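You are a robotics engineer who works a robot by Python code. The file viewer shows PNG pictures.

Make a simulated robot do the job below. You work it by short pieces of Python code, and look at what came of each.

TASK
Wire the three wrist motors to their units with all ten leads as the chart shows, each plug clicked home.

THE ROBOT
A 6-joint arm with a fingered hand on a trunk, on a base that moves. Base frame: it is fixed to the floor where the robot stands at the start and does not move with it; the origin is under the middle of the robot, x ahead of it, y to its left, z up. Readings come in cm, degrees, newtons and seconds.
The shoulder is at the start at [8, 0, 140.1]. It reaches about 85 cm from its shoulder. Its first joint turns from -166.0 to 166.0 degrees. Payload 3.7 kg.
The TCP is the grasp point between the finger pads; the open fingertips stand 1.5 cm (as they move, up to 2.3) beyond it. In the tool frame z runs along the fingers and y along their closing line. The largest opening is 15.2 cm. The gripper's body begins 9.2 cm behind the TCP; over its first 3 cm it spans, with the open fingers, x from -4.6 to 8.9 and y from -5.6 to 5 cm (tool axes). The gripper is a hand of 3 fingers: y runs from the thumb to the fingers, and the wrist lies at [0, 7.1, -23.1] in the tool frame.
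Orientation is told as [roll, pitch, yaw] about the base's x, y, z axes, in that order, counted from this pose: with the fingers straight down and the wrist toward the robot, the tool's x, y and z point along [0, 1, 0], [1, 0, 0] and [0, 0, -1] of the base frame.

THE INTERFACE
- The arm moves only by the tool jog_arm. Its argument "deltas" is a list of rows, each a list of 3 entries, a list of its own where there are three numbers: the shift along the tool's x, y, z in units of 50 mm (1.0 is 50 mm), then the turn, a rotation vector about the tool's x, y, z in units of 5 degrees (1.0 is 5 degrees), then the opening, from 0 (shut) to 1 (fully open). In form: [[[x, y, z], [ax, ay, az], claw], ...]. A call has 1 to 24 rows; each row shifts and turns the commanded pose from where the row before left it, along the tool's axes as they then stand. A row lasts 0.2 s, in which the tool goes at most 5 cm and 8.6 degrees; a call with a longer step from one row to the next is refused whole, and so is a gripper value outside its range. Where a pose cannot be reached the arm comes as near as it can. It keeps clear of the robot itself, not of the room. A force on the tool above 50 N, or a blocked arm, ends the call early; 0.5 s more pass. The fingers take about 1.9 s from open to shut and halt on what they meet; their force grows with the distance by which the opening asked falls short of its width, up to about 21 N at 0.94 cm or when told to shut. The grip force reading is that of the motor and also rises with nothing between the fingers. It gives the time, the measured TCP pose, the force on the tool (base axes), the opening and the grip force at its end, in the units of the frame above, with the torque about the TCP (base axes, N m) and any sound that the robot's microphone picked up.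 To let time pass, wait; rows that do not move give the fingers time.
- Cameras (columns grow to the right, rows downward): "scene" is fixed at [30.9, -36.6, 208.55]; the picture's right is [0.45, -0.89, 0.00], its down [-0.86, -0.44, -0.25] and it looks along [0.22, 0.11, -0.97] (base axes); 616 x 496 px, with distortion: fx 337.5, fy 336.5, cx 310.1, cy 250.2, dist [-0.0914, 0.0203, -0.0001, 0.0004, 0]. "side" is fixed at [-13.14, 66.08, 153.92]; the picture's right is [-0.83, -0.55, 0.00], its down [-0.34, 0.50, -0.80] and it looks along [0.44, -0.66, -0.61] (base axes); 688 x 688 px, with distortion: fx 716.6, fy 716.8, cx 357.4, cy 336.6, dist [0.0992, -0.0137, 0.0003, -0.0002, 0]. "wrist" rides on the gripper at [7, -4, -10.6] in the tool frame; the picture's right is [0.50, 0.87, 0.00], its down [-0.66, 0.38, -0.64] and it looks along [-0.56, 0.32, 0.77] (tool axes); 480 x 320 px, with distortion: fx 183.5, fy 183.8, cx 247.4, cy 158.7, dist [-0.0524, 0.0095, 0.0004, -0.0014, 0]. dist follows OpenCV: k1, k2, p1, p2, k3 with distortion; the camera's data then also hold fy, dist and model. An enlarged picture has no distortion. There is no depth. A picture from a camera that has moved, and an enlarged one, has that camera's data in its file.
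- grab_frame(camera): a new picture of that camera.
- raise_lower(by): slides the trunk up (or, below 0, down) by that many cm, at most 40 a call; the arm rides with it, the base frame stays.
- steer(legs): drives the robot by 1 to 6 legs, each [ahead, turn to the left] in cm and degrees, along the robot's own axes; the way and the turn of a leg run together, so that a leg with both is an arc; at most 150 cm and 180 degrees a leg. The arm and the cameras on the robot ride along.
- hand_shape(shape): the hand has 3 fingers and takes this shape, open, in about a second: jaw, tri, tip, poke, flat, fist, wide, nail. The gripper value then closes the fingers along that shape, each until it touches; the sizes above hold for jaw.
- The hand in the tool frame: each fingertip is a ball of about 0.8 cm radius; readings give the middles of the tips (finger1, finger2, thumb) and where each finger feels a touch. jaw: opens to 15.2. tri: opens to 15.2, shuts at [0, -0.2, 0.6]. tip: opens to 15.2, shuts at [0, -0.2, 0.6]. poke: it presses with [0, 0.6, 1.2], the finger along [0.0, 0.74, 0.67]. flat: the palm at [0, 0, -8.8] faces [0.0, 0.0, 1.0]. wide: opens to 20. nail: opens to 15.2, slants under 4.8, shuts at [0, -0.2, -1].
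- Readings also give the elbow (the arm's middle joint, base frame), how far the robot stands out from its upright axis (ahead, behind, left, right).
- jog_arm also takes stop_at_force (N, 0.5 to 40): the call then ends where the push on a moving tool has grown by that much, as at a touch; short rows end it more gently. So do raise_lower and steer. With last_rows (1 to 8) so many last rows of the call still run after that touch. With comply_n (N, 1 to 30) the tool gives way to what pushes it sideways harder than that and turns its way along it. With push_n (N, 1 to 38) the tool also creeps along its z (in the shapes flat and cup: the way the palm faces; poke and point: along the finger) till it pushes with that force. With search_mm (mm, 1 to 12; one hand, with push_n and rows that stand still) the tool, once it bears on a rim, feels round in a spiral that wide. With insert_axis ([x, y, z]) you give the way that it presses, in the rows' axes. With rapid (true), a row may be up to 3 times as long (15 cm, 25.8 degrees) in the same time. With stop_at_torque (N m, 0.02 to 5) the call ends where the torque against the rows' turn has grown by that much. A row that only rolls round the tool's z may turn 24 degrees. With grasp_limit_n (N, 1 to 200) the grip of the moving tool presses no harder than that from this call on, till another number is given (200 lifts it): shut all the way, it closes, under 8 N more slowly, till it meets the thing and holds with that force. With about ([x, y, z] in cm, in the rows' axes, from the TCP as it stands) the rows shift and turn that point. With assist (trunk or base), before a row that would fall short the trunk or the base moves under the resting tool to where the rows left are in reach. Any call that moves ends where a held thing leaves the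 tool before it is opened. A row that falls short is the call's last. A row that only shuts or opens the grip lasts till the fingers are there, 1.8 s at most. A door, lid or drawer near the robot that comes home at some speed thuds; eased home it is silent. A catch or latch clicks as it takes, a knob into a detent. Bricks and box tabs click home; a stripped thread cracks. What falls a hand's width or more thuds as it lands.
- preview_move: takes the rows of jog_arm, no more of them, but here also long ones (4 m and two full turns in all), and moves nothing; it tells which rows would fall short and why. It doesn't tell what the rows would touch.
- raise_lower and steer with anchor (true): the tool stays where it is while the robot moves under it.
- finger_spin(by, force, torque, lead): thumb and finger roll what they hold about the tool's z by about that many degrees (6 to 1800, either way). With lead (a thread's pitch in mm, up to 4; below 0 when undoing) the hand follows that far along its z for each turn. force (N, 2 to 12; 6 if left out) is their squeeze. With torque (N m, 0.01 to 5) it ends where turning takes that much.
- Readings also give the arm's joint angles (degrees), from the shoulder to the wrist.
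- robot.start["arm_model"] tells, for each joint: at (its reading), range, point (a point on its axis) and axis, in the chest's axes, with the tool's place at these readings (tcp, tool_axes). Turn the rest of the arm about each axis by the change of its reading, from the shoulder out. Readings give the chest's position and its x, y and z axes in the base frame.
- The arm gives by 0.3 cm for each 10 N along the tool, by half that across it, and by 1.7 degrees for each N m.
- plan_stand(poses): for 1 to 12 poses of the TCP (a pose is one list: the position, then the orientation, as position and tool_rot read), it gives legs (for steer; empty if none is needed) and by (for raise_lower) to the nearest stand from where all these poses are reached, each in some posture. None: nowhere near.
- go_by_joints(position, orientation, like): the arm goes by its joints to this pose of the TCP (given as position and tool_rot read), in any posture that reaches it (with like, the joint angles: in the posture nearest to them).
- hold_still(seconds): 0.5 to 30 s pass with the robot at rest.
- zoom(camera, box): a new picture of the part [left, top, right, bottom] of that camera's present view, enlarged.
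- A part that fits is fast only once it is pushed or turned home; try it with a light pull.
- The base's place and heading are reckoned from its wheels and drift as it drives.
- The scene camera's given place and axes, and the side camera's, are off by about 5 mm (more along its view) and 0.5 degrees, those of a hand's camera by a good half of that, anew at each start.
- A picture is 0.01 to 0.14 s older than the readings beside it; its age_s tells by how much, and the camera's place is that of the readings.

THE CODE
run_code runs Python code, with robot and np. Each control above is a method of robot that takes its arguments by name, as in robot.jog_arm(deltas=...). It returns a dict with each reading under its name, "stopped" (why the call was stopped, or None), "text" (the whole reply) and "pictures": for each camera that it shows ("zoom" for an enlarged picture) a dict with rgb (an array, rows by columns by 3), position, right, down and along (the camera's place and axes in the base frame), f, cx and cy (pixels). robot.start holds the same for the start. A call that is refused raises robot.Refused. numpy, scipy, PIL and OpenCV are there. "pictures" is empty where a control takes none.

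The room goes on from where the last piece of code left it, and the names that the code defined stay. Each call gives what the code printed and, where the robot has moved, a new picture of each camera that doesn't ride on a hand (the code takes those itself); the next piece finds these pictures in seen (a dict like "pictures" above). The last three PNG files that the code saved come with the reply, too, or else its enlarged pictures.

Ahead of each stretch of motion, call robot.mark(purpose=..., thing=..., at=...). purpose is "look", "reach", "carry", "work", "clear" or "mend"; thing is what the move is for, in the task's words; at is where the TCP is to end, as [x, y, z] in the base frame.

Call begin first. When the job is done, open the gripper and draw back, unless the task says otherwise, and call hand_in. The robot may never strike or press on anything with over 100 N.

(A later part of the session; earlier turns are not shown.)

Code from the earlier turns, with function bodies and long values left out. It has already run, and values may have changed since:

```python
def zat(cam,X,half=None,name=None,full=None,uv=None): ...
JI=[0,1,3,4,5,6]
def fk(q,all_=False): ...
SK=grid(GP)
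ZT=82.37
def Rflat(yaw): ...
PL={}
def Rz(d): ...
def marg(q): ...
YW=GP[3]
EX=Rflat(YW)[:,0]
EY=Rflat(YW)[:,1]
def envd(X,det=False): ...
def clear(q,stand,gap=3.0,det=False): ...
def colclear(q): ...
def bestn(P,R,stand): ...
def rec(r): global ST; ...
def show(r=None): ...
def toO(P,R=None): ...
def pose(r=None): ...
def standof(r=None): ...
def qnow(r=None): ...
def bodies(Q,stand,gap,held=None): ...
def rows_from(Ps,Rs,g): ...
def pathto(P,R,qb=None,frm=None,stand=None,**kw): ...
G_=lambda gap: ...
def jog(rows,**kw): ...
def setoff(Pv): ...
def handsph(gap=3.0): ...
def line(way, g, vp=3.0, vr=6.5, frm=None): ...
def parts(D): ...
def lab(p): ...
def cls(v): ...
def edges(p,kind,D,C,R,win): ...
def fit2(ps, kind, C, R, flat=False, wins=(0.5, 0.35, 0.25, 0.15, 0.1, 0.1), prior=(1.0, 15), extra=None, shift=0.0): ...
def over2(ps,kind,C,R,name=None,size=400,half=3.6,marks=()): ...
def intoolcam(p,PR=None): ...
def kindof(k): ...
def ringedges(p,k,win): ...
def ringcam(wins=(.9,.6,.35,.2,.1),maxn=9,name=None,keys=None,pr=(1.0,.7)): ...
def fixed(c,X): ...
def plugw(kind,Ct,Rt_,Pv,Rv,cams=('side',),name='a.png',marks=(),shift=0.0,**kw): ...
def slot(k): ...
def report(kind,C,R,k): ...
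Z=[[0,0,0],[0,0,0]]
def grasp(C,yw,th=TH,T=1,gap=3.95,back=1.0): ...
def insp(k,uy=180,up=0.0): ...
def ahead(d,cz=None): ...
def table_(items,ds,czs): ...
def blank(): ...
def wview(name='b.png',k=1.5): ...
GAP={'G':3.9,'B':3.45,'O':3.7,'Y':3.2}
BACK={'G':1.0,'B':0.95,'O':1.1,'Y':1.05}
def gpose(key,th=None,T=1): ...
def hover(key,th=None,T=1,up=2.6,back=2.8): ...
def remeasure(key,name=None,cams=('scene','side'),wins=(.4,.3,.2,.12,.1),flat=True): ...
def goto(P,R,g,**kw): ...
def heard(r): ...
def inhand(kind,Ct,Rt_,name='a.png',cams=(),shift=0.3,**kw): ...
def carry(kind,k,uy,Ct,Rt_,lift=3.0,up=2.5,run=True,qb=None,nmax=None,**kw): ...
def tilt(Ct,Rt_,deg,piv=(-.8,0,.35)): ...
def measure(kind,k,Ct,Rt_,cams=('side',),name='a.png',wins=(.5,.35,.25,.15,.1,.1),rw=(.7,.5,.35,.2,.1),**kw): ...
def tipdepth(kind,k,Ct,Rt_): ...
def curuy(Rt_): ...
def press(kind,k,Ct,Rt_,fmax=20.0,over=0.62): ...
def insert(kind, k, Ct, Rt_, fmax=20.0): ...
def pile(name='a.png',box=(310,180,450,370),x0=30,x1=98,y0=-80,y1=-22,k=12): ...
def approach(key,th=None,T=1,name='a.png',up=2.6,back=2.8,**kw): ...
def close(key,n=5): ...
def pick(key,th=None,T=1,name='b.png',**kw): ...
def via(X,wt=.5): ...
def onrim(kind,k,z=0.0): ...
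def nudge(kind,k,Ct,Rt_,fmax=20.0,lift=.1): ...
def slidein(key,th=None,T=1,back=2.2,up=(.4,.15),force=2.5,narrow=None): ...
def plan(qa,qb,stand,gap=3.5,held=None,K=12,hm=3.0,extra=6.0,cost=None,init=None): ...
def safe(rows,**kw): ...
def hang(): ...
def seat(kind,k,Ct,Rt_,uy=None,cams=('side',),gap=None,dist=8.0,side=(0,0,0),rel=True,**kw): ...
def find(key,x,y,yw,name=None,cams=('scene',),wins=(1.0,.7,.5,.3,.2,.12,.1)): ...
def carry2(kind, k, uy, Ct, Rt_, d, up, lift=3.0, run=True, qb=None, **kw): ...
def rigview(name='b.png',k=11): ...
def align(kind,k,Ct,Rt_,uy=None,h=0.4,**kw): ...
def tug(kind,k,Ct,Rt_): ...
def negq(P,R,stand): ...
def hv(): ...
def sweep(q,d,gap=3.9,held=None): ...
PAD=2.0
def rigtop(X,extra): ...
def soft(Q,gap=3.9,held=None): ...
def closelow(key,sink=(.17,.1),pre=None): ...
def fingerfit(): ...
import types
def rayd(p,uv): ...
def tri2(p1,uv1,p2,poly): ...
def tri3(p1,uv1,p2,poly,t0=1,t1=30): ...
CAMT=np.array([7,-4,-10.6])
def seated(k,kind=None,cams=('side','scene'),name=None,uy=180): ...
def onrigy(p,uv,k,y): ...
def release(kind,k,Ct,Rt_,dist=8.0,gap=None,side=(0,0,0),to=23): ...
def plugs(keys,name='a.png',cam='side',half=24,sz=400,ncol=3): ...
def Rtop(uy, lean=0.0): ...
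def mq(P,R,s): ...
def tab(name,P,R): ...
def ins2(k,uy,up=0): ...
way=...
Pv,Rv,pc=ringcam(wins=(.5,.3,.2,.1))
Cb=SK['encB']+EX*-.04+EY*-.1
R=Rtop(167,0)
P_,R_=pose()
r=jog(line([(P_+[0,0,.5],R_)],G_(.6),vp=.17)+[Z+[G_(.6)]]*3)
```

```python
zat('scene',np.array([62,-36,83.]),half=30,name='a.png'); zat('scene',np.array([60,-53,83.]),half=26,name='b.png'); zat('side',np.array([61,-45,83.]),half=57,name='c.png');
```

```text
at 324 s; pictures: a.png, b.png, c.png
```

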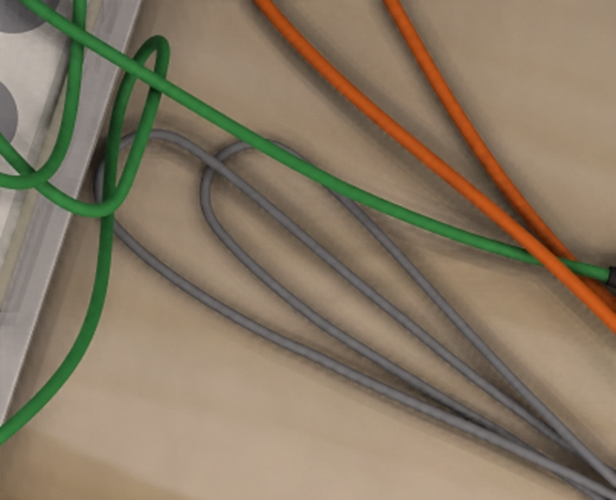

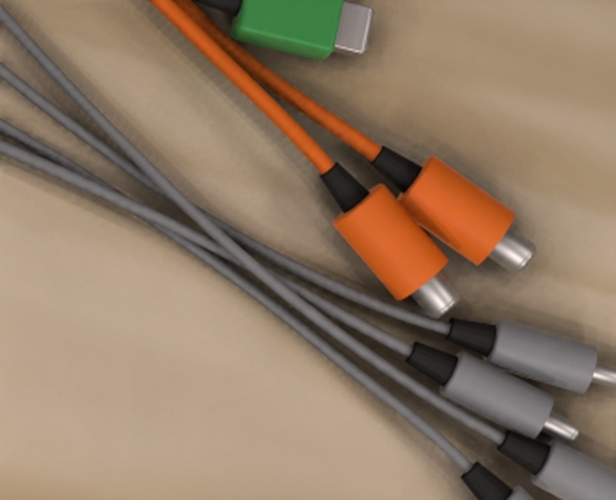

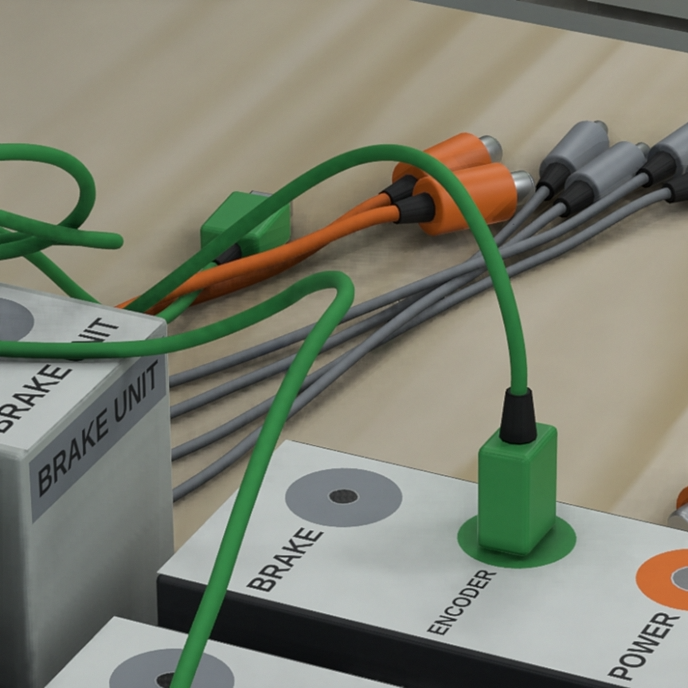

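```python
ARCH=[np.array(a,float) for a in [(44,-29,99,3.5),(50,-32,98,3),(61,-16,101,3),(59,-21,101.5,3),(58,-27,100.5,3),(63,-30,97,3),(65,-25,99,3.5),(66,-33,92,2),(77,-8,99,5),(76,-18,99,5),(71,-26,98,4),(41,-9,99,3.5),(44,-17,98,3.5),(50,-25,96,3),(71,-13,99,3.5)]]
kind,C,yw=PL['O1a']; a=Rflat(yw)[:,0]; s=Rflat(yw)[:,1]
for k in ['O1b','G1b','Y2b','Y2a','Y1b','Y1a']: print(k,(Rflat(yw).T@(PL[k][1]-C)).round(2),round(PL[k][2]-yw))
print(PL['O1a'])
for cz in (140,136,132):
  for th in (55,60,65):
    s_=ahead(0,cz); Pg,Rg=gpose('O1a',th); m,q=bestn(Pg,Rg,s_); m2,q2=bestn(Pg+[0,0,5],Rg,s_)
    Pd,Rd=grasp(np.array([77,-53,ZT+1]),-85,th,1,3.7,1.1); m3,q3=bestn(Pd,Rd,s_); m4,q4=bestn(*gpose('G1b',55),s_)
    print(cz,th,round(m),q.round() if q is not None else None,round(m2),'| put',round(m3),q3.round() if q3 is not None else None,'| G1b',round(m4))
Pg,Rg=gpose('O1a',60); H=handsph(3.7); print((Rflat(yw).T@((Pg+H[:,:3]@Rg.T)-C).T).T[[0,1,3,6,7,9,12,13,15,18,20]].round(1))
```

```text
O1b [0.43 2.3  0.  ] 17
G1b [-7.72  2.36 -0.23] 39
Y2b [ 5.72  1.5  -0.25] 36
Y2a [ 5.86 -0.51 -0.25] 30
Y1b [ 9.72  0.   -0.25] 24
Y1a [10.03 -2.4  -0.25] 6
('O', array([ 62.45, -55.53,  83.4 ]), -115.89726749947876)
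140 55 9 [ 22.  16.   0.  66. -42. -59. 163.] 18 | put 26 [ 19.  26.   0.  49. -30. -37. 138.] | G1b 36
140 60 4 [ 19.  18.   0.  59. -49. -59. 168.] 14 | put 24 [ 17.  27.   0.  44. -43. -34. 148.] | G1b 36
140 65 -99 None 11 | put 19 [ 15.  30.   0.  35. 122.  33. -19.] | G1b 36
136 55 16 [ 22.  15.   0.  77. -39. -66. 156.] 23 | put 28 [ 19.  24.   0.  63. -25. -47. 130.] | G1b 36
136 60 13 [ 19.  16.   0.  72. -45. -66. 159.] 21 | put 32 [ 17.  24.   0.  59. -33. -44. 136.] | G1b 36
136 65 9 [ 18.  17.   0.  66. -51. -65. 163.] 18 | put 29 [ 15.  24.   0.  55. -43. -42. 143.] | G1b 36
132 55 22 [ 22.  15.   0.  86. -37. -73. 150.] 26 | put 28 [ 19.  23.   0.  73. -22. -55. 125.] | G1b 36
132 60 19 [ 19.  15.   0.  81. -43. -72. 153.] 26 | put 33 [ 17.  22.   0.  71. -29. -52. 129.] | G1b 36
132 65 16 [ 18.  16.   0.  77. -48. -72. 156.] 25 | put 38 [ 15.  22.   0.  67. -37. -49. 134.] | G1b 36
[[  1.   -0.    3.9]
 [  0.2  -0.    6.3]
 [ -2.2  -0.    8.7]
 [ -1.2  -2.6  -0. ]
 [ -3.3  -4.1   0.2]
 [ -6.4  -4.8   1.4]
 [ -1.2   2.6  -0. ]
 [ -3.3   4.1   0.2]
 [ -6.4   4.8   1.4]
 [-11.2  -0.    7.4]
 [ -8.5   7.4  10.8]]
at 324 s; pictures: none, as the robot has not moved
```

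```python
GAP['O']=3.3
s132=ahead(0,132.0); dz=standof()[3]-132.0
for th in (35,40,44,48):
    Pg,Rg=gpose('O1a',th); m,q=bestn(Pg,Rg,s132); print(th,round(m,1),q.round(),round(marg(q),1),clear(q,s132,3.3),round(colclear(q),1))
Pg,Rg=gpose('O1a',44); Ph=Pg+s*(-.9)+a*.5+[0,0,5.0]
P1=Cb+[0,0,11.8]-EX*.3; R1=Rtop(176,15)
qb=bestn(Ph,Rg,s132)[1]; q1=bestn(P1,R1,standof())[1]
Ps,Rs,Q=pathto(Ph+[0,0,dz],Rg,qb=qb,frm=(P1,R1,q1),gap=3.3,extra=11)
print(np.c_[Ps,Ps+Rs@CAMT,Q[:,JI]][::2].round()); print(soft(Q,3.3).round(1))
```

```text
35 -3.1 [ 32.  14.   0.  97. -13. -77. 143.] 29.1 (np.float64(33.68206615392757), np.float64(70.4478995459494)) -0.5
40 5.5 [ 29.  14.   0.  95. -19. -76. 144.] 27.7 (np.float64(33.682087020523284), np.float64(68.18540375593865)) 0.9
44 11.8 [ 27.  14.   0.  93. -24. -75. 146.] 26.3 (np.float64(33.68210388798285), np.float64(66.43238337895646)) 2.0
48 17.6 [ 25.  14.   0.  91. -29. -74. 147.] 24.8 (np.float64(33.68212061895815), np.float64(64.74390587096406)) 2.9
rows 42 len 47 arm clr 14.4 hand clr 5.0 margin 6.9 zmax 112 q [ -31.   12.    0.  111.  -52. -108. -102.] [ 27.  14.   0. 103. -23. -85. 141.]
[[  63.  -12.  105.   56.  -20.  114.  -31.   12.  111.  -52. -108. -102.]
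 [  63.  -14.  107.   55.  -21.  115.  -30.    9.  118.  -53. -108.  -95.]
 [  63.  -15.  109.   53.  -23.  114.  -29.    5.  125.  -54. -108.  -86.]
 [  64.  -18.  110.   52.  -24.  114.  -27.    2.  129.  -55. -108.  -74.]
 [  64.  -20.  111.   51.  -24.  112.  -25.   -2.  132.  -55. -108.  -61.]
 [  64.  -23.  112.   51.  -24.  111.  -23.   -4.  132.  -55. -108.  -47.]
 [  65.  -25.  112.   52.  -24.  110.  -21.   -6.  132.  -54. -108.  -33.]
 [  65.  -28.  112.   52.  -24.  109.  -20.   -7.  131.  -53. -108.  -19.]
 [  65.  -30.  112.   54.  -24.  108.  -17.   -7.  129.  -52. -107.   -5.]
 [  65.  -32.  112.   56.  -24.  108.  -15.   -7.  127.  -50. -107.    9.]
 [  65.  -35.  112.   58.  -25.  108.  -13.   -6.  125.  -48. -106.   23.]
 [  65.  -37.  112.   60.  -26.  108.  -10.   -5.  122.  -45. -104.   36.]
 [  65.  -39.  112.   63.  -27.  108.   -8.   -3.  119.  -43. -103.   49.]
 [  65.  -41.  111.   65.  -28.  109.   -5.   -1.  117.  -41. -101.   61.]
 [  64.  -43.  111.   67.  -30.  109.   -1.    1.  114.  -39.  -99.   73.]
 [  64.  -45.  110.   69.  -33.  110.    2.    3.  112.  -37.  -97.   84.]
 [  64.  -47.  109.   71.  -36.  112.    6.    5.  110.  -34.  -94.   95.]
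 [  63.  -49.  108.   72.  -39.  113.   10.    7.  108.  -32.  -92.  105.]
 [  63.  -50.  108.   72.  -43.  114.   15.    9.  107.  -29.  -90.  115.]
 [  62.  -52.  107.   72.  -47.  115.   19.   11.  105.  -27.  -88.  125.]
 [  62.  -54.  106.   71.  -51.  116.   24.   13.  104.  -24.  -86.  134.]
 [  62.  -55.  105.   70.  -54.  116.   27.   14.  103.  -23.  -85.  141.]]
[-1.2 -0.8  0.   0.9  1.8  2.6  3.3  3.9  4.4  4.7  4.9  5.2  5.6  6.2  6.   5.2  4.4  3.7  3.   2.4  2.1  2.   2.3  3.   3.8  3.9  4.4  5.2  6.   6.4  6.9
  7.5  8.2  8.   7.9  7.8  7.8  7.8  7.8  7.8  7.9  8.1  8.2]
at 324 s; pictures: none, as the robot has not moved
```

```python
P_,R_=pose()
robot.mark(purpose='clear',thing='green lead',at=toO(P1).tolist())
rows=[Z+[G_(2.2)]]+line([(Cb+[0,0,6.4],Rtop(167,1)),(Cb+[0,0,8.8],Rtop(171,8)),(P1,R1)],[G_(2.4),G_(2.8),G_(3.0)],vp=[.8,1.3,1.6],vr=4.5)
r=safe(rows)
robot.mark(purpose='reach',thing='orange lead lying over the green one',at=toO(Pg).tolist())
Ps,Rs,Q=pathto(Ph+[0,0,dz],Rg,qb=qb,gap=3.3,extra=11)
r=safe(rows_from(Ps,Rs,G_(3.3))); show(); print(qnow().round(),Q[-1].round(),heard(r))
zat('side',np.array([60,-30,98.]),half=130,name='a.png')
for k in ['encA','encB','encC']: seated(k)
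```

```text
rows 42 len 46 arm clr 14.5 hand clr 5.2 margin 6.8 zmax 111 q [ -31.   12.    0.  112.  -52. -108. -102.] [ 27.  14.   0. 103. -23. -85. 141.]
t 336.2 P [60.71, -55.14, 105.16] rot [40.2, -20.2, 176.4] F [-0.1, -0.1, 0.3] M [0.0, 0.02, 0.02] gap 3.09 0.0 stop None
[ 27.  14.   0. 103. -23. -85. 141.] [ 27.  14.   0. 103. -23. -85. 141.] []
encA foot [ 0.06 -0.04  0.13] tip [ 0.05 -0.03 -0.95] lean [ 0.8 -0.4] (0.02, 192, 244, [134, 110], [[0.0, 0.0]])
encB foot [ 0.02 -0.07  0.08] tip [ 0.03 -0.02 -1.  ] lean [-0.6 -2.5] (0.018, 193, 244, [141, 103], [[0.0, 0.0]])
encC foot [0.03 0.02 0.14] tip [ 0.    0.   -0.94] lean [1.6 0.6] (0.022, 198, 253, [145, 108], [[0.0, 0.0]])
at 336 s; pictures: scene, side, a.png
```

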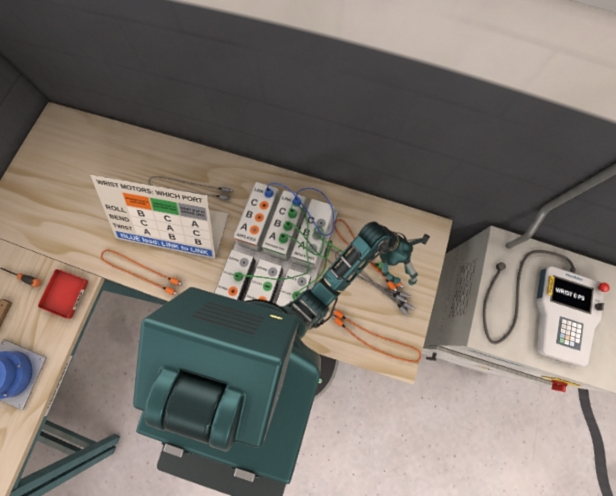

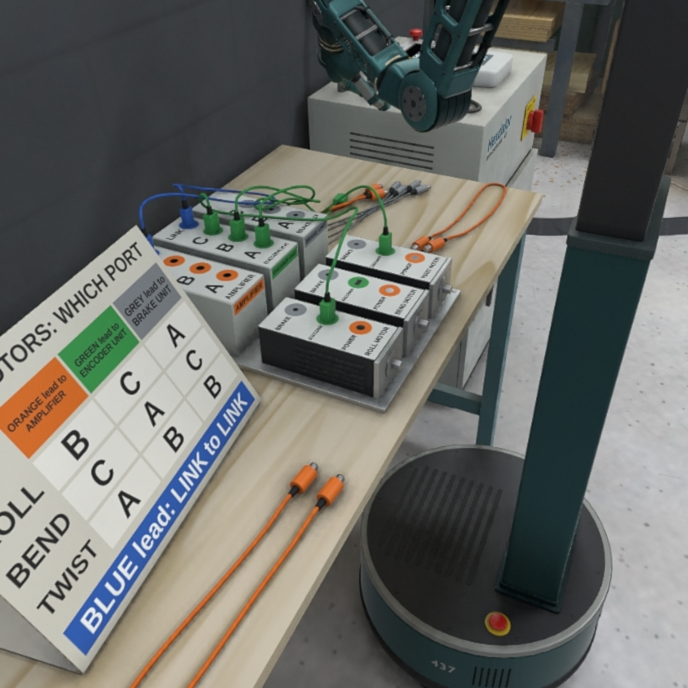

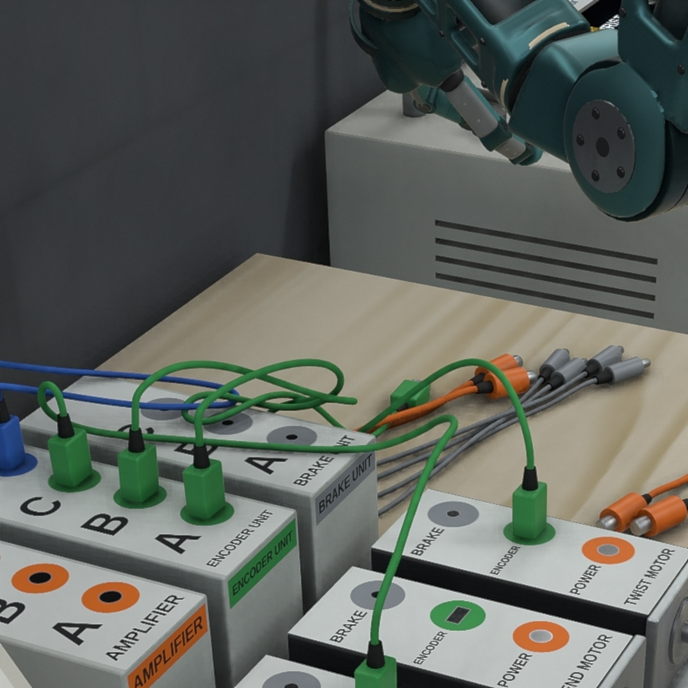

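```python
print(ST['elbow'])
P,R,X,rad,loc=bodies(qnow()[None],s132,3.3); print(np.c_[X[0,:7].round(1),(envd(X[0])-rad)[:7].round(1),(rigtop(X[0],0)-rad+PAD)[:7].round(1)])
```

```text
[37.27, -33.21, 115.29]
[[ 32.7 -31.3 115.9  17.   10.7]
 [ 35.5 -32.1 107.8   9.1   2.9]
 [ 38.3 -33.   99.8   2.3  -2.7]
 [ 44.3 -34.7 102.    5.4  -2.2]
 [ 50.2 -36.5 104.3   9.6  -0.5]
 [ 56.2 -38.3 106.5  11.8   4. ]
 [ 62.1 -40.  108.8  15.2   7.3]]
at 336 s; pictures: none, as the robot has not moved
```

```python
q0=np.array(robot.start['arm_model']['at'],float); print(q0)
q=qnow(); T=fk(q); st=standof(); print(T[:3,3]@Rz(st[2]).T+[st[0],st[1],st[3]],pose()[0])
import dis
gl=set()
for n,v in list(globals().items()):
    if isinstance(v,types.FunctionType):
        def names(c):
            o={i.argval for i in dis.get_instructions(c) if i.opname=='LOAD_GLOBAL'}
            for k in c.co_consts:
                if isinstance(k,types.CodeType): o|=names(k)
            return o
        for g in names(v.__code__):
            if g in globals() and not callable(globals()[g]) and not isinstance(globals()[g],types.ModuleType): gl.add((g,n))
d={}
for g,n in gl: d.setdefault(g,[]).append(n)
for g in sorted(d): print(g,d[g][:5])
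```

```text
[  91.83   64.43    0.     49.65  -42.19 -107.08 -107.31]
[ 61.65 -54.97 105.51] [ 61.48 -54.88 105.45]
A1 ['ik']
A2 ['ik']
AP ['fk']
ARCH ['rigtop', 'f', '_rigtop']
AX ['fk']
BACK ['gpose']
CC ['fixed', 'cs', 'cd']
CH ['envd']
CHR ['envd']
CT0 ['insp']
Cx ['ins2']
DIM ['tug', 'find', 'fitcam', 'align', 'report']
EX ['nudge', 'insert', 'slot']
EY ['onrigy', 'insert', 'nudge', 'slot']
GAP ['slidein', 'gpose', 'approach']
GP ['rig']
HE ['wtool']
JI ['table_', 'plan', 'carry', 'carry2', 'fk']
JR ['marg', 'plan']
L1 ['ik']
L2 ['ik']
LOG ['rec']
OBS ['res0']
OFF ['toW', 'standof', 'toO', 'setoff']
PAD ['rigtop', 'f', 'soft']
PL ['gpose', 'remeasure', 'find', 'closelow', 'pick']
PLUGGED ['rigtop', 'f', '_rigtop', 'release', 'envd']
R0 ['rpyof', 'Rof']
REL ['release']
RT0 ['insp']
RZ ['fkv', 'ik']
Rx ['ins2']
SK ['envd', 'rigtop', 'align', 'report', 'f']
ST ['poseO', 'show', 'standof', 'gdesc', 'qnow']
T0 ['fk']
TH ['gpose']
THING ['release', 'align', 'carry', 'approach', 'carry2']
WC0 ['wtool']
WCP ['wpred']
WCR ['wpred']
WR0 ['wtool']
WT ['ik', 'fkv']
YW ['insp', 'onrigy', 'align', 'report', 'rig']
Z ['release', 'tug', 'closelow', 'close']
ZT ['pile', 'envd', 'find', 'guess', 'pickpose']
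_A ['_cyl', 'slot']
_cl ['envd']
czs ['tab']
ds ['tab']
er ['fingerpts']
et ['fingerpts']
q0 ['fk']
robot ['carry', 'approach', 'carry2', 'release', 'zoom']
sc ['zat', 'fixed']
sd ['zat', 'fixed']
w ['inhand', 'fingerfit', 'toolfrom', 'ringcam', 'locate']
at 336 s; pictures: none, as the robot has not moved
```

```python
def armsoft(q,s_):
    P,R,X,rad,loc=bodies(q[None],s_,3.3); return (rigtop(X[0],0)-rad+PAD)[:7].min()
def mq(P,R,s_):
    q=negq(P,R,s_)
    if q is None: return '    --    '
    return '%3.0f/%3.0f/%2.0f'%(min(marg(q),6*colclear(q)),clear(q,s_)[0],min(99,armsoft(q,s_)))
def tab(name,P,R,ds=(-24,-12,-6,0,6,12),czs=(147.8,142,136)):
    print('%-15s'%name,' | '.join(' '.join(mq(P,R,ahead(d,cz)) for d in ds) for cz in czs))
for key in ['O1a','G1b','Y1a','Y1b']:
    for th in (35,44,55,65): tab('%s %d'%(key,th),*gpose(key,th),ds=(-12,-6,0,6,12))
```

```text
O1a 35              --       5/ 15/ 8  18/ 15/ 6  27/ 14/ 5  38/ 12/ 4 |   5/ 15/ 7  16/ 14/ 5  23/ 11/ 3  31/  8/ 1  40/  7/-0 |  15/ 12/ 4  21/  9/ 2  27/  6/-0  33/  3/-3  38/  1/-5
O1a 44              --         --       4/ 12/ 4  14/ 12/ 4  24/ 11/ 3 |     --       7/ 12/ 4  16/ 10/ 2  23/  8/ 1  31/  7/-0 |   8/ 12/ 3  16/  8/ 1  23/  5/-1  28/  3/-3  35/  1/-5
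O1a 55              --         --       6/  8/-0     --       5/  8/-0 |     --         --       4/  8/-0  12/  7/-1  18/  7/-1 |     --       9/  8/-1  16/  5/-3  21/  2/-4  27/  1/-5
O1a 65              --         --         --       9/  4/-3     --     |     --         --         --       1/  4/-3   6/  4/-3 |     --         --       8/  4/-4  14/  2/-5  19/  1/-6
G1b 35              --      32/ 13/ 5  51/ 13/ 4  60/ 12/ 4  37/ 12/ 4 |  32/ 13/ 5  53/ 12/ 4  58/ 10/ 2  53/  8/ 1  32/  7/-0 |  50/ 10/ 3  50/  8/ 1  46/  6/-1  41/  3/-3  33/  2/-5
G1b 44              --      30/ 10/ 3  49/ 10/ 2  54/ 10/ 1  29/  9/ 1 |  31/ 10/ 2  52/ 10/ 1  61/  8/ 0  46/  7/-0  21/  7/-1 |  50/  8/ 0  56/  6/-1  51/  5/-2  41/  3/-3  20/  2/-4
G1b 55              --      18/  5/-1  37/  5/-1  47/  5/-2  24/  5/-1 |  22/  5/-1  42/  5/-2  49/  5/-3  40/  5/-3  12/  5/-3 |  44/  5/-3  50/  4/-4  54/  3/-5  36/  2/-5   7/  2/-6
G1b 65              --         --         --      12/  1/-3  18/  1/-3 |     --      21/  1/-5  30/  1/-5  36/  1/-5   9/  1/-5 |  31/  1/-6  39/  1/-6  44/  1/-7  31/  1/-7   0/  0/-7
Y1a 35            8/ 18/12  37/ 18/11  50/ 17/ 9  58/ 14/ 7  46/ 13/ 5 |  35/ 18/11  43/ 15/ 8  52/ 12/ 6  54/  9/ 3  43/  7/-0 |  38/ 12/ 8  44/  9/ 6  47/  7/ 3  44/  4/-1  39/  1/-5
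Y1a 44              --      25/ 16/ 8  38/ 15/ 7  52/ 14/ 6  44/ 12/ 4 |  25/ 16/ 8  35/ 14/ 7  44/ 11/ 4  52/  9/ 2  40/  7/-0 |  32/ 11/ 7  39/  8/ 4  47/  6/ 2  45/  4/-1  39/  1/-4
Y1a 55              --         --      15/ 13/ 4  29/ 12/ 3  44/ 11/ 2 |   7/ 13/ 5  21/ 12/ 4  30/ 10/ 3  41/  8/ 1  36/  7/-1 |  23/ 11/ 3  31/  8/ 2  39/  6/ 0  48/  4/-2  33/  2/-5
Y1a 65              --         --         --         --      11/  9/ 0 |     --       4/ 10/ 1  14/  8/ 0  23/  7/-1  35/  6/-2 |  12/  9/ 1  22/  7/ 0  29/  5/-1  37/  3/-3  29/  1/-6
Y1b 35           12/ 18/14  37/ 18/13  50/ 17/10  57/ 15/ 8  46/ 13/ 6 |  42/ 18/12  56/ 15/ 9  57/ 12/ 6  52/  9/ 3  44/  7/-0 |  53/ 12/10  48/  9/ 7  44/  7/ 3  40/  5/-0  36/  2/-5
Y1b 44            8/ 16/11  36/ 16/ 9  49/ 16/ 8  54/ 14/ 6  43/ 12/ 5 |  41/ 16/ 9  56/ 14/ 8  65/ 12/ 5  48/  9/ 3  40/  7/-0 |  58/ 11/ 8  56/  8/ 6  51/  6/ 3  44/  4/ 0  39/  1/-4
Y1b 55              --      28/ 13/ 6  44/ 13/ 5  51/ 12/ 4  40/ 11/ 3 |  36/ 13/ 6  52/ 12/ 5  61/ 10/ 3  43/  8/ 1  34/  7/-1 |  51/ 10/ 5  59/  7/ 4  53/  5/ 2  40/  5/-1  31/  2/-4
Y1b 65              --       6/ 10/ 3  13/ 10/ 2  42/ 10/ 1  39/  9/ 0 |  15/ 10/ 3  33/ 10/ 2  47/  8/ 1  41/  7/-1  30/  5/-2 |  39/  9/ 2  49/  7/ 2  54/  5/ 0  34/  4/-2  25/  1/-4
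at 336 s; pictures: none, as the robot has not moved
```

```python
th=40; kind,C,yw=PL['O1a']; av=Rflat(yw)[:,0]; sv=Rflat(yw)[:,1]
Pg,Rg=gpose('O1a',th); q=negq(Pg,Rg,standof()); print(q.round(),marg(q),armsoft(q,standof()))
Ph=Pg+sv*(-1.0)+av*.4+[0,0,4.2]
robot.mark(purpose='reach',thing='orange lead lying over the green one',at=toO(Pg).tolist())
r=safe(line([(Ph+[0,0,2],Rg),(Ph,Rg)],G_(3.3),vp=[3,1.2])); show()
remeasure('O1a','a.png',cams=('wrist',),wins=(.6,.4,.3,.2,.12,.1)); remeasure('O1b','b.png',cams=('wrist',),wins=(.6,.4,.3,.2,.12,.1)); wview('c.png',2)
```

```text
[ 29.  18.   0.  54. -28. -42. 161.] 10.63241988964404 5.528403529931881
t 338.0 P [61.03, -55.3, 88.78] rot [36.0, -18.9, 178.2] F [-0.4, 0.5, 0.5] M [0.0, 0.01, 0.0] gap 3.16 0.1 stop None
O1a moved [ 0.71 -0.11  0.  ] yaw -115.9 -> -125.4 (0.027, 33, 41, [41], [])
O1b moved [0.31 0.02 0.  ] yaw -99.2 -> -99.0 (0.023, 94, 124, [124], [])
at 338 s; pictures: scene, side, a.png, b.png, c.png
```

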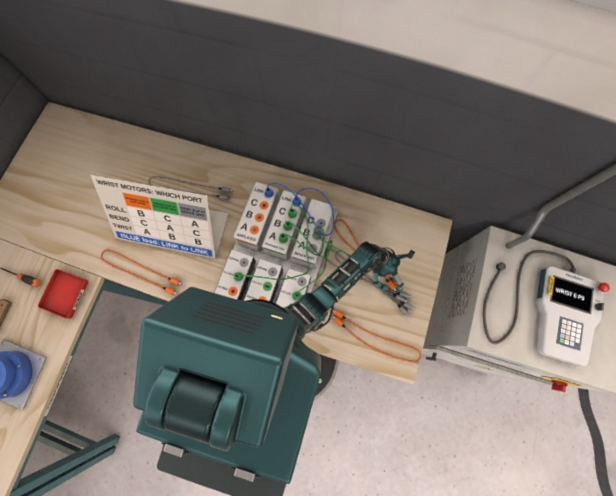

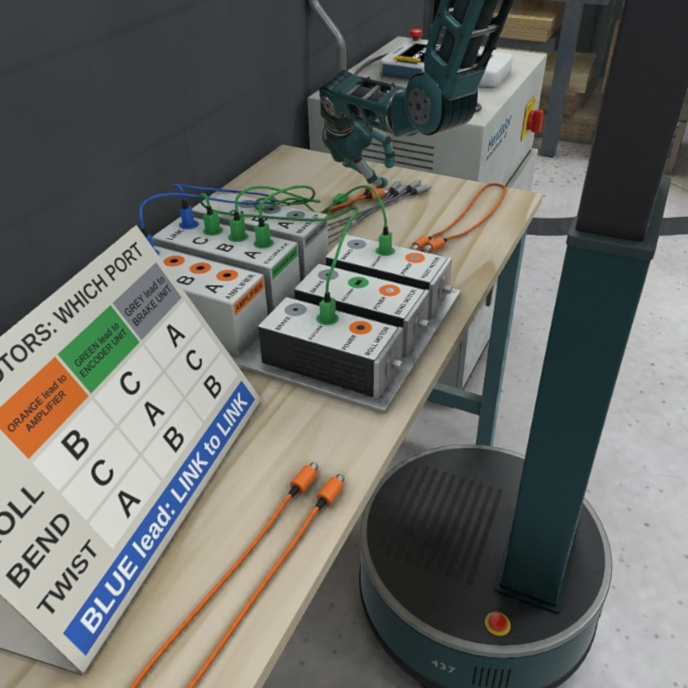

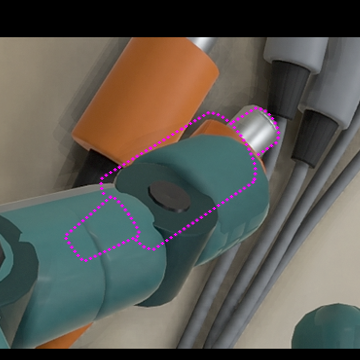

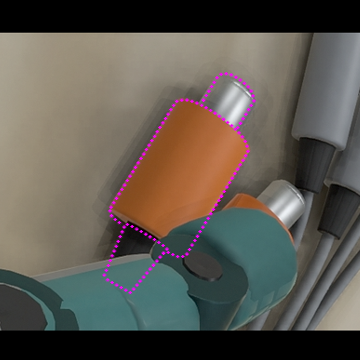

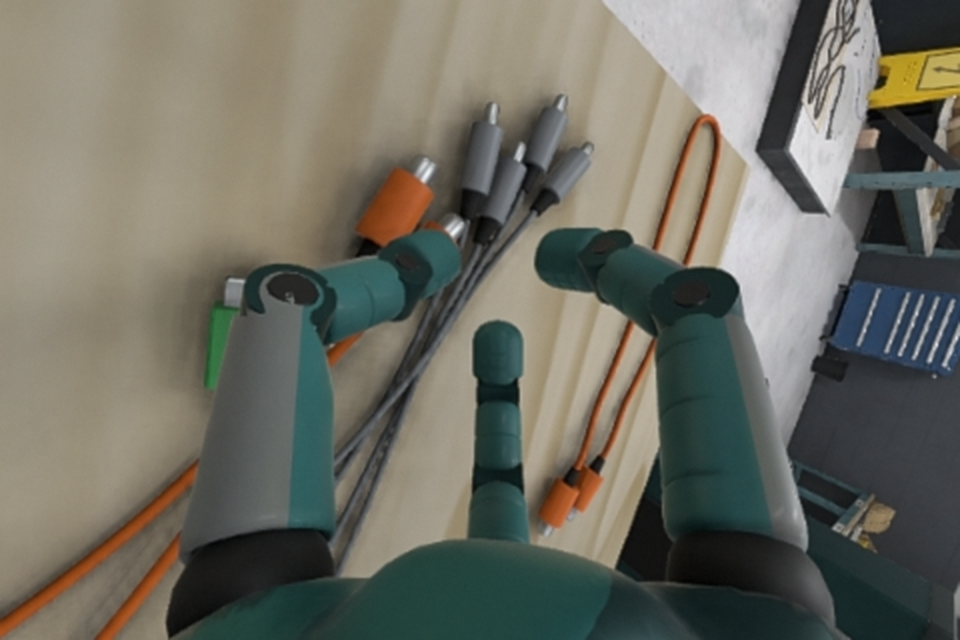

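```python
PL['O1a']=('O',C+[.31,.02,0],yw); kind,C,yw=PL['O1a']
def gp2(key,th,gap,a=0,s=0,z=0):
    kind,C,yw=PL[key]; P,R=grasp(C,yw,th,1,gap,BACK[kind]); return P+Rflat(yw)@np.array([a,s,z]),R
def tipsrel(key):
    kind,C,yw=PL[key]; P_,R_=pose(); X=P_+np.array(ST['fingertips'])@R_.T-[C[0],C[1],ZT]; return (X@Rflat(yw)).round(2).tolist()
g=G_(4.5)
r=safe(line([gp2('O1a',th,4.5,.5,-1.55,2.5)],g,vp=.7))
r=jog(line([gp2('O1a',th,4.5,.5,-1.55,1.2)],g,vp=.15),stop_at_force=2.0); print(tipsrel('O1a'),r['force'],r.get('touch'))
wview('c.png',2); zat('side',C+[0,0,1],half=40,name='a.png');
```

```text
[[3.1, -1.54, 5.42], [-0.42, -4.31, 2.25], [-0.45, 0.88, 2.38]] [-0.7, -0.7, 0.6] [None, None, [-0.51, -3.41, 1.11]]
at 342 s; pictures: scene, side, c.png, a.png
```

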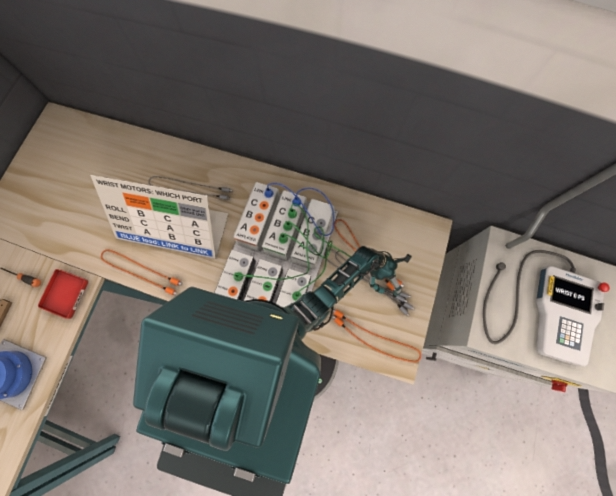

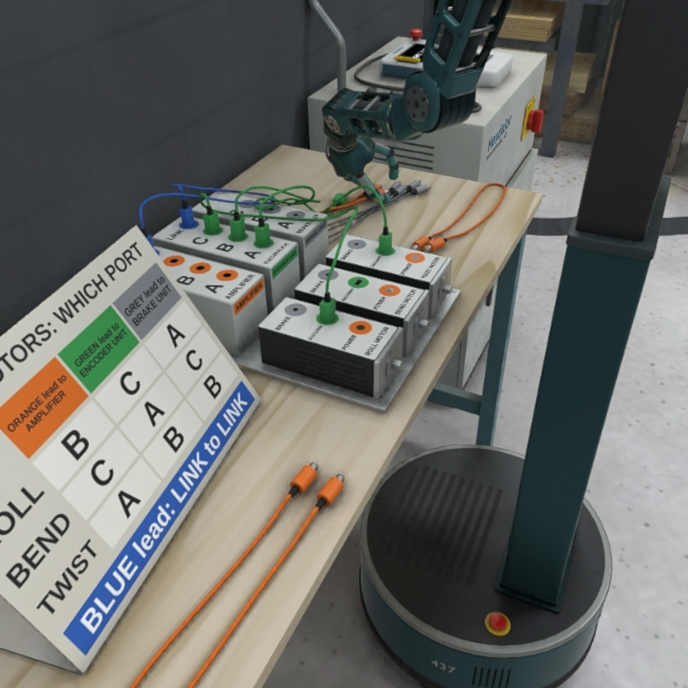

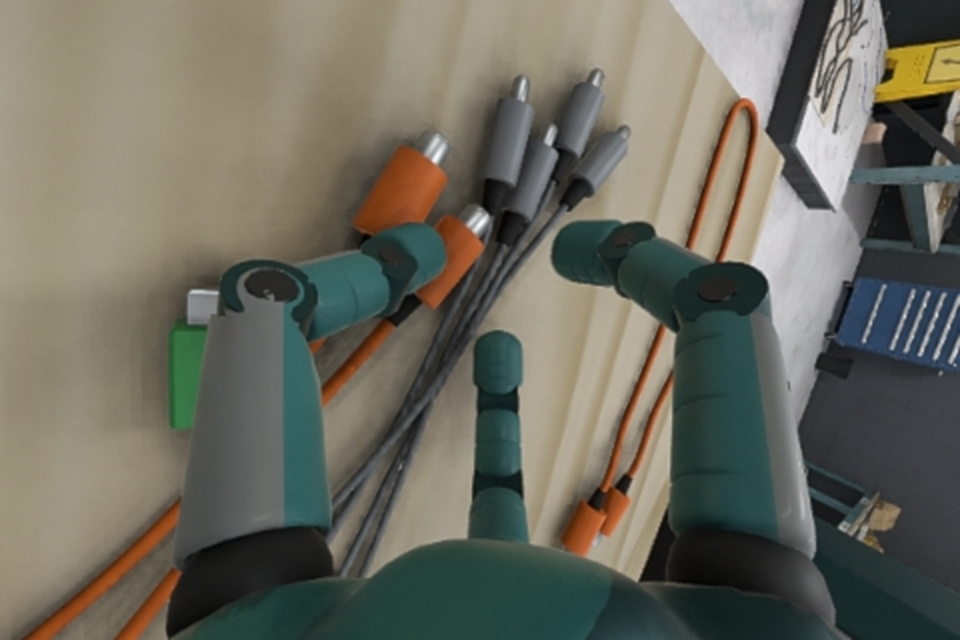

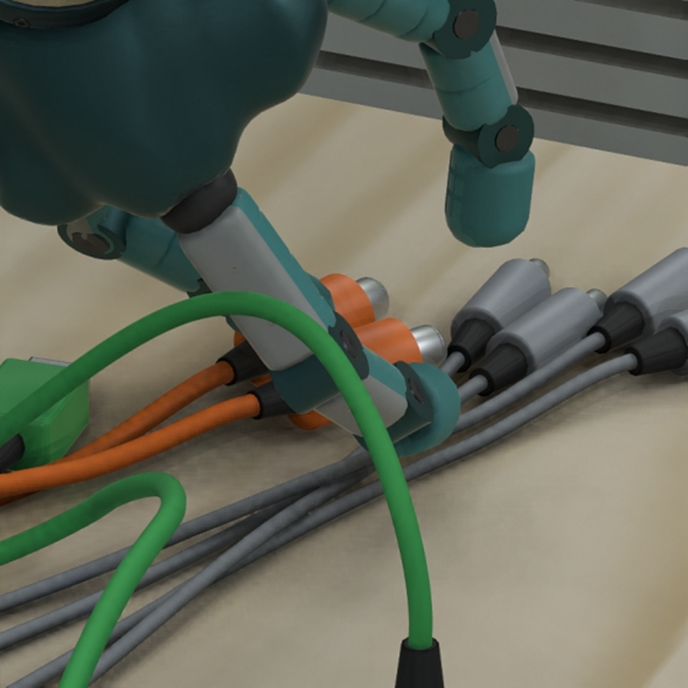

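```python
P_,R_=pose()
r=safe(line([(P_+sv*2.5+[0,0,.03],R_)],g,vp=.35)+line([gp2('O1a',th,3.4,.1,-.1,1.25)],G_(3.4),vp=.5,frm=(P_+sv*2.5+[0,0,.03],R_)),stop_at_force=3); print(tipsrel('O1a'),r['force'],r.get('touch'))
C0=PL['O1a'][1].copy(); remeasure('O1a','b.png',cams=('wrist',),wins=(.6,.4,.3,.2,.12,.1)); print(tipsrel('O1a'))
wview('c.png',2); zat('side',C+[0,0,1],half=40,name='a.png');
```

```text
[[1.95, 0.0, 4.7], [-1.01, -2.31, 2.22], [-1.01, 2.17, 2.16]] [-0.3, -0.9, -0.4] None
O1a moved [-0.23 -0.11  0.  ] yaw -115.9 -> -109.8 (0.022, 125, 147, [147], [])
[[1.76, -0.03, 4.7], [-1.43, -2.01, 2.22], [-0.96, 2.44, 2.16]]
at 344 s; pictures: scene, side, b.png, c.png, a.png
```

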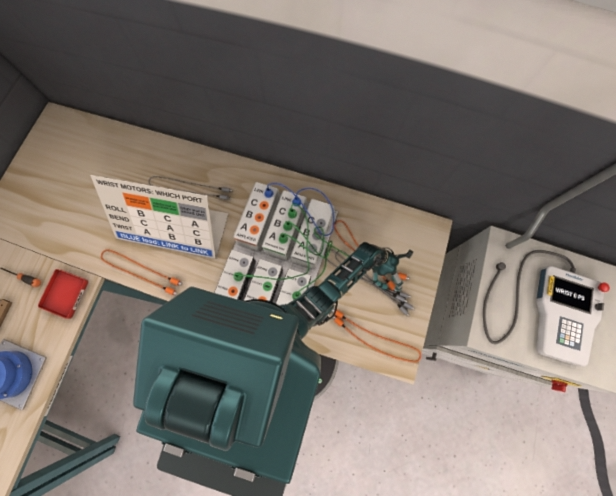

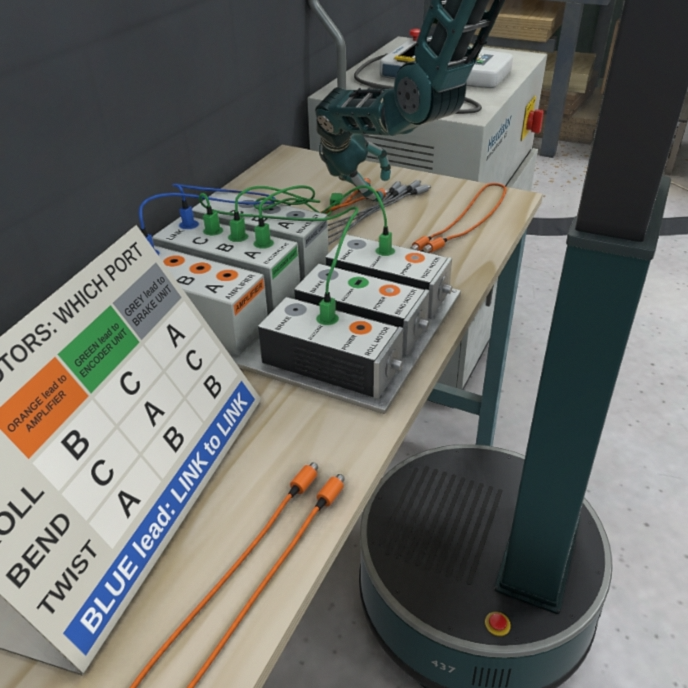

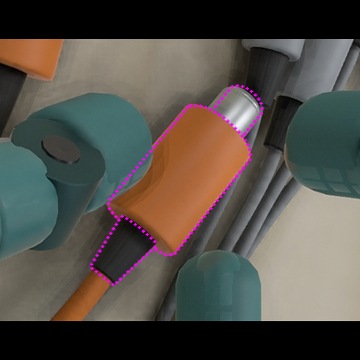

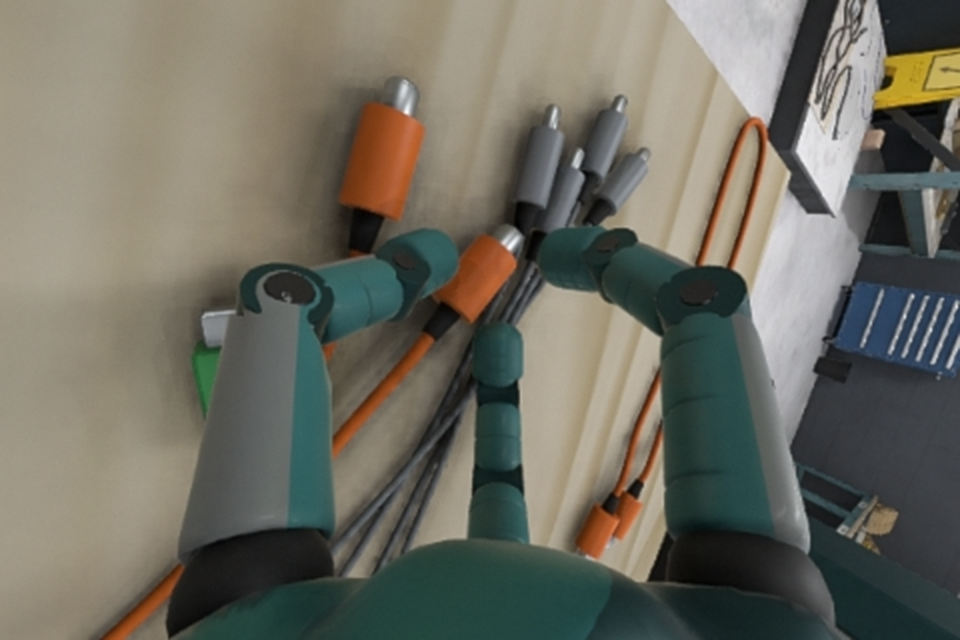

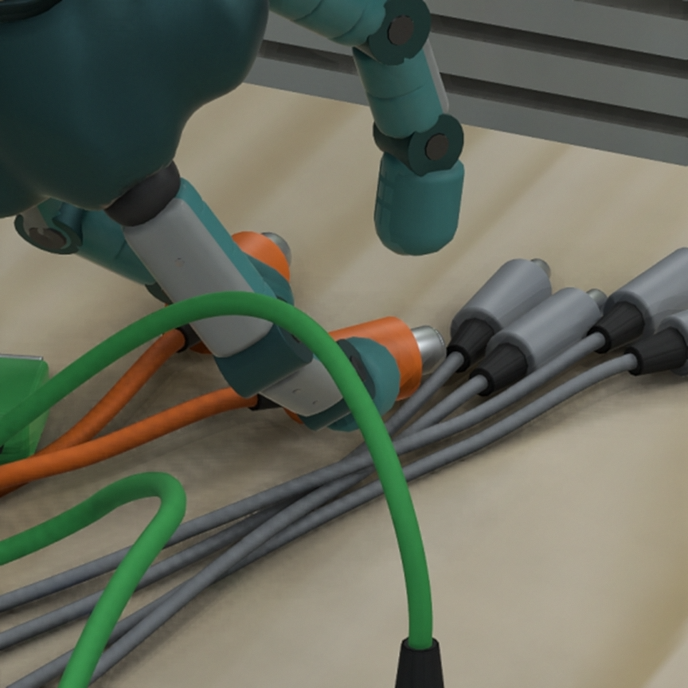

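```python
kind,C,yw=PL['O1a']
r=jog(line([gp2('O1a',th,3.3,.1,0,.5),gp2('O1a',th,3.3,.1,0,-.4)],G_(3.3),vp=[.4,.15]),stop_at_force=2.5); print(tipsrel('O1a'),r['force'],r.get('touch'))
r=jog([Z+[G_(2.1)]]*4); print(tipsrel('O1a'),r['finger_gap'],r['finger_force'],r.get('mean force'),r.get('touch'))
P_,R_=pose(); Ct,Rt_=R_.T@(C-P_),R_.T@Rflat(yw)
Ct,Rt_=inhand('O',Ct,Rt_,name='b.png',wins=(.4,.3,.2,.15,.1)); zat('side',C+[0,0,1],half=40,name='a.png');
```

```text
STOPPED: stopped in row 8: the force on the tool changed by as much as was asked; the commanded pose now lies on the row's line, as far along as the tool got
[[1.99, 0.21, 3.45], [-0.84, -1.92, 1.06], [-0.91, 2.36, 1.1]] [0.2, 0.3, 1.1] None
[[1.07, 0.13, 2.81], [-0.64, -1.45, 1.2], [-0.59, 1.82, 1.21]] 2.27 4.4 [-0.11, -0.16, 0.41] [None, [-1.16, 0.46, 0.5], [-0.41, -1.43, 0.64]]
in hand [-0.33 -0.18  1.38] (0.017, 101, 114, [114], []) theta 45.4 side -0.9 roll -4.3 tips(a,s,u) [[0.59, -0.16, 1.88], [-1.0, -1.58, 0.02], [-0.89, 1.68, 0.26]]
at 348 s; pictures: scene, side, b.png, a.png
```

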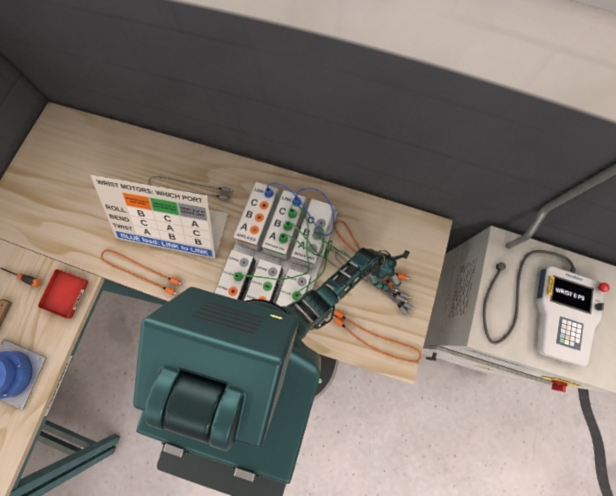

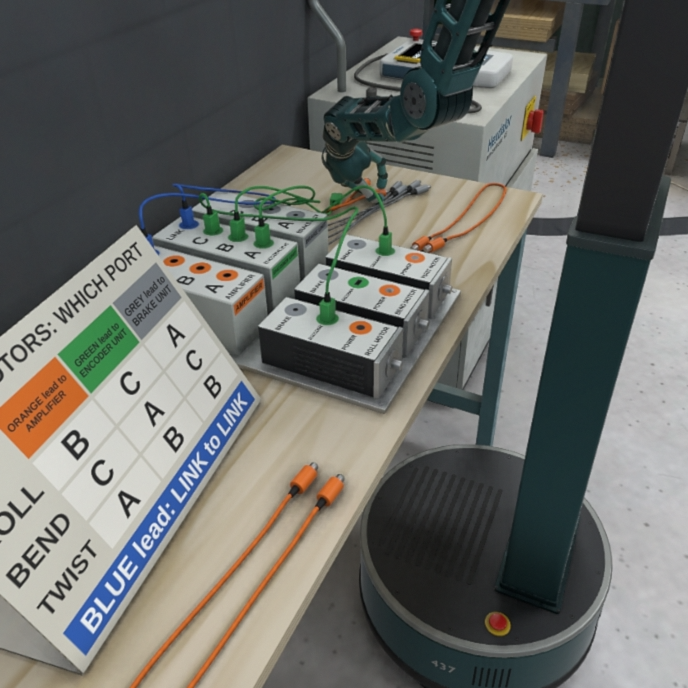

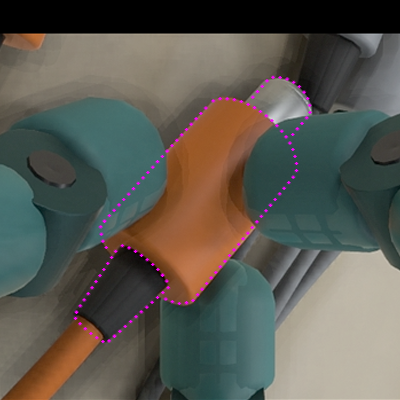

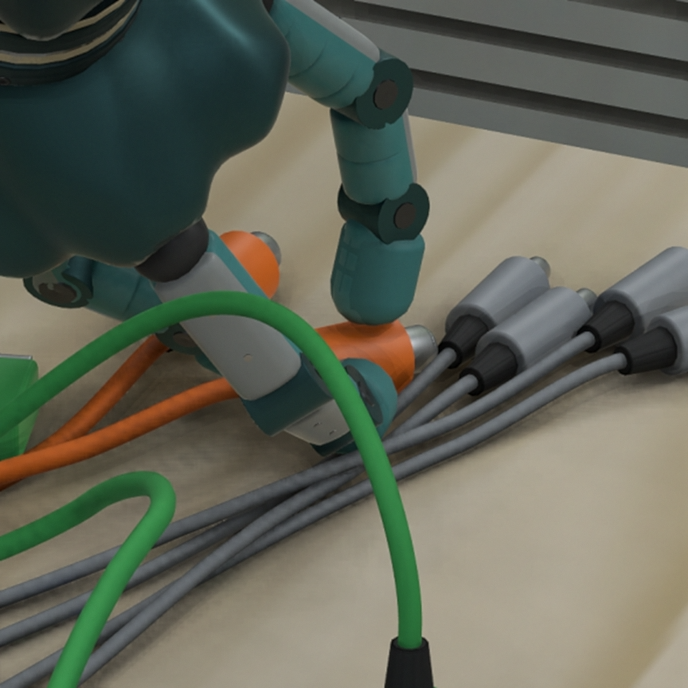

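```python
pile('a.png'); P_,R_=pose(); Cw=P_+R_@Ct; print(Cw)
for tgt,yw2 in [((76,-51),-88),((76.5,-52),-80),((77,-52),-95)]:
    Rr=Rflat(yw2-yw); Pd=np.r_[tgt,Cw[2]]+Rr@(P_-Cw); Rd=Rr@R_; q=negq(Pd,Rd,standof()); print(tgt,yw2,None if q is None else (q.round(),round(marg(q)),round(armsoft(q,standof()),1),clear(q,standof(),3.3,True)))
```

```text
[ 62.56 -55.97  83.36]
(76, -51) -88 None
(76.5, -52) -80 (array([ 25.,  35.,   0.,  22.,   2., -19., 111.]), 6, np.float64(5.8), {'table': (-0.0, 17)})
(77, -52) -95 None
at 348 s; pictures: a.png
```

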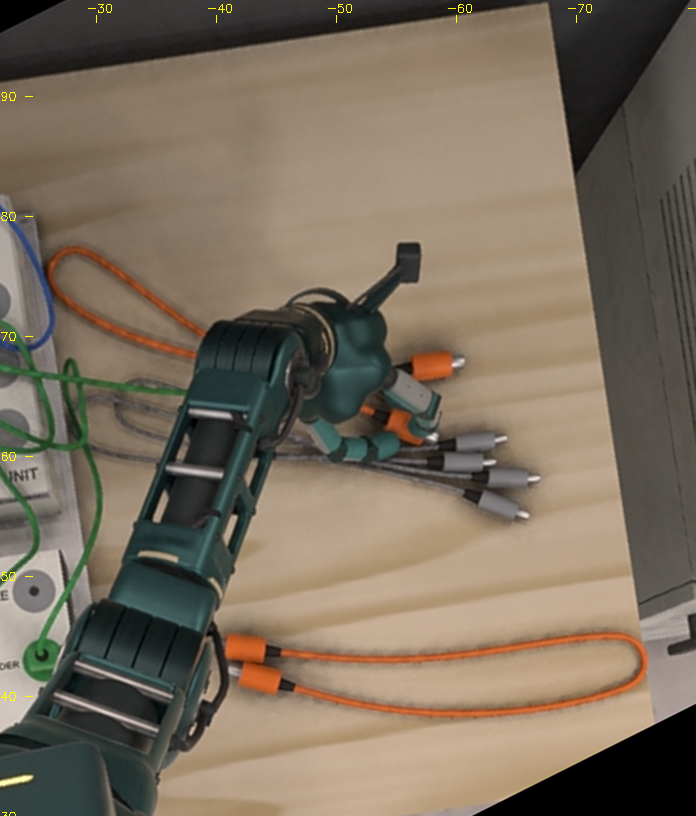

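```python
for tgt,yw2 in [((77,-52),-70),((77,-51.5),-62),((78,-51.5),-62),((78,-52),-55)]:
    Rr=Rflat(yw2-yw); Pd=np.r_[tgt,Cw[2]]+Rr@(P_-Cw); Rd=Rr@R_; q=negq(Pd,Rd,standof()); print(tgt,yw2,None if q is None else (q.round(),round(marg(q)),round(armsoft(q,standof()),1),clear(q,standof(),3.3,True)))
tgt,yw2=(77.5,-52),-66; Rr=Rflat(yw2-yw); Pd=np.r_[tgt,Cw[2]]+Rr@(P_-Cw); Rd=Rr@R_
Rm=Rflat((yw2-yw)/2)@R_
way=[(P_+[0,0,1],R_),(P_+[.5,.3,4.5],R_),((P_+Pd)/2+[0,-.5,7],Rm),(Pd+[-1,0,4.5],Rd),(Pd+[0,0,1.0],Rd)]
for P,R in way: q=negq(P,R,standof()); print(P.round(1),None if q is None else q.round())
rows=line(way,G_(1.9),vp=[.7,1.5,2.2,2.2,1.3],vr=6); print(len(rows),robot.preview_move(deltas=rows)['text'])
```

```text
(77, -52) -70 (array([ 28.,  30.,   0.,  32.,  19., -26.,  85.]), 16, np.float64(6.6), {'table': (-0.0, 17)})
(77, -51.5) -62 (array([ 30.,  27.,   0.,  38.,  27., -33.,  71.]), 22, np.float64(7.2), {'table': (-0.0, 17)})
(78, -51.5) -62 (array([ 30.,  31.,   0.,  31.,  30., -30.,  69.]), 15, np.float64(7.4), {'table': (-0.0, 17)})
(78, -52) -55 (array([ 32.,  30.,   0.,  33.,  36., -35.,  56.]), 17, np.float64(8.9), {'table': (-0.0, 17)})
[ 62.8 -55.4  85.7] [ 30.  14.   0.  62. -21. -42. 149.]
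[ 63.3 -55.1  89.2] [ 30.  12.   0.  72. -19. -51. 146.]
[ 70.  -53.9  91.7] [ 29.  15.   0.  74.  -2. -51. 117.]
[ 76.3 -51.5  89.2] [ 30.  21.   0.  58.  17. -45.  86.]
[ 77.3 -51.5  85.7] [ 29.  28.   0.  39.  22. -32.  80.]
16 every row is in reach
fingertips at the last pose, as now bent (base frame): [[77.0, -52.8, 86.2], [74.9, -51.9, 84.5], [77.9, -50.6, 84.4]]
at 348 s; pictures: scene, side
```

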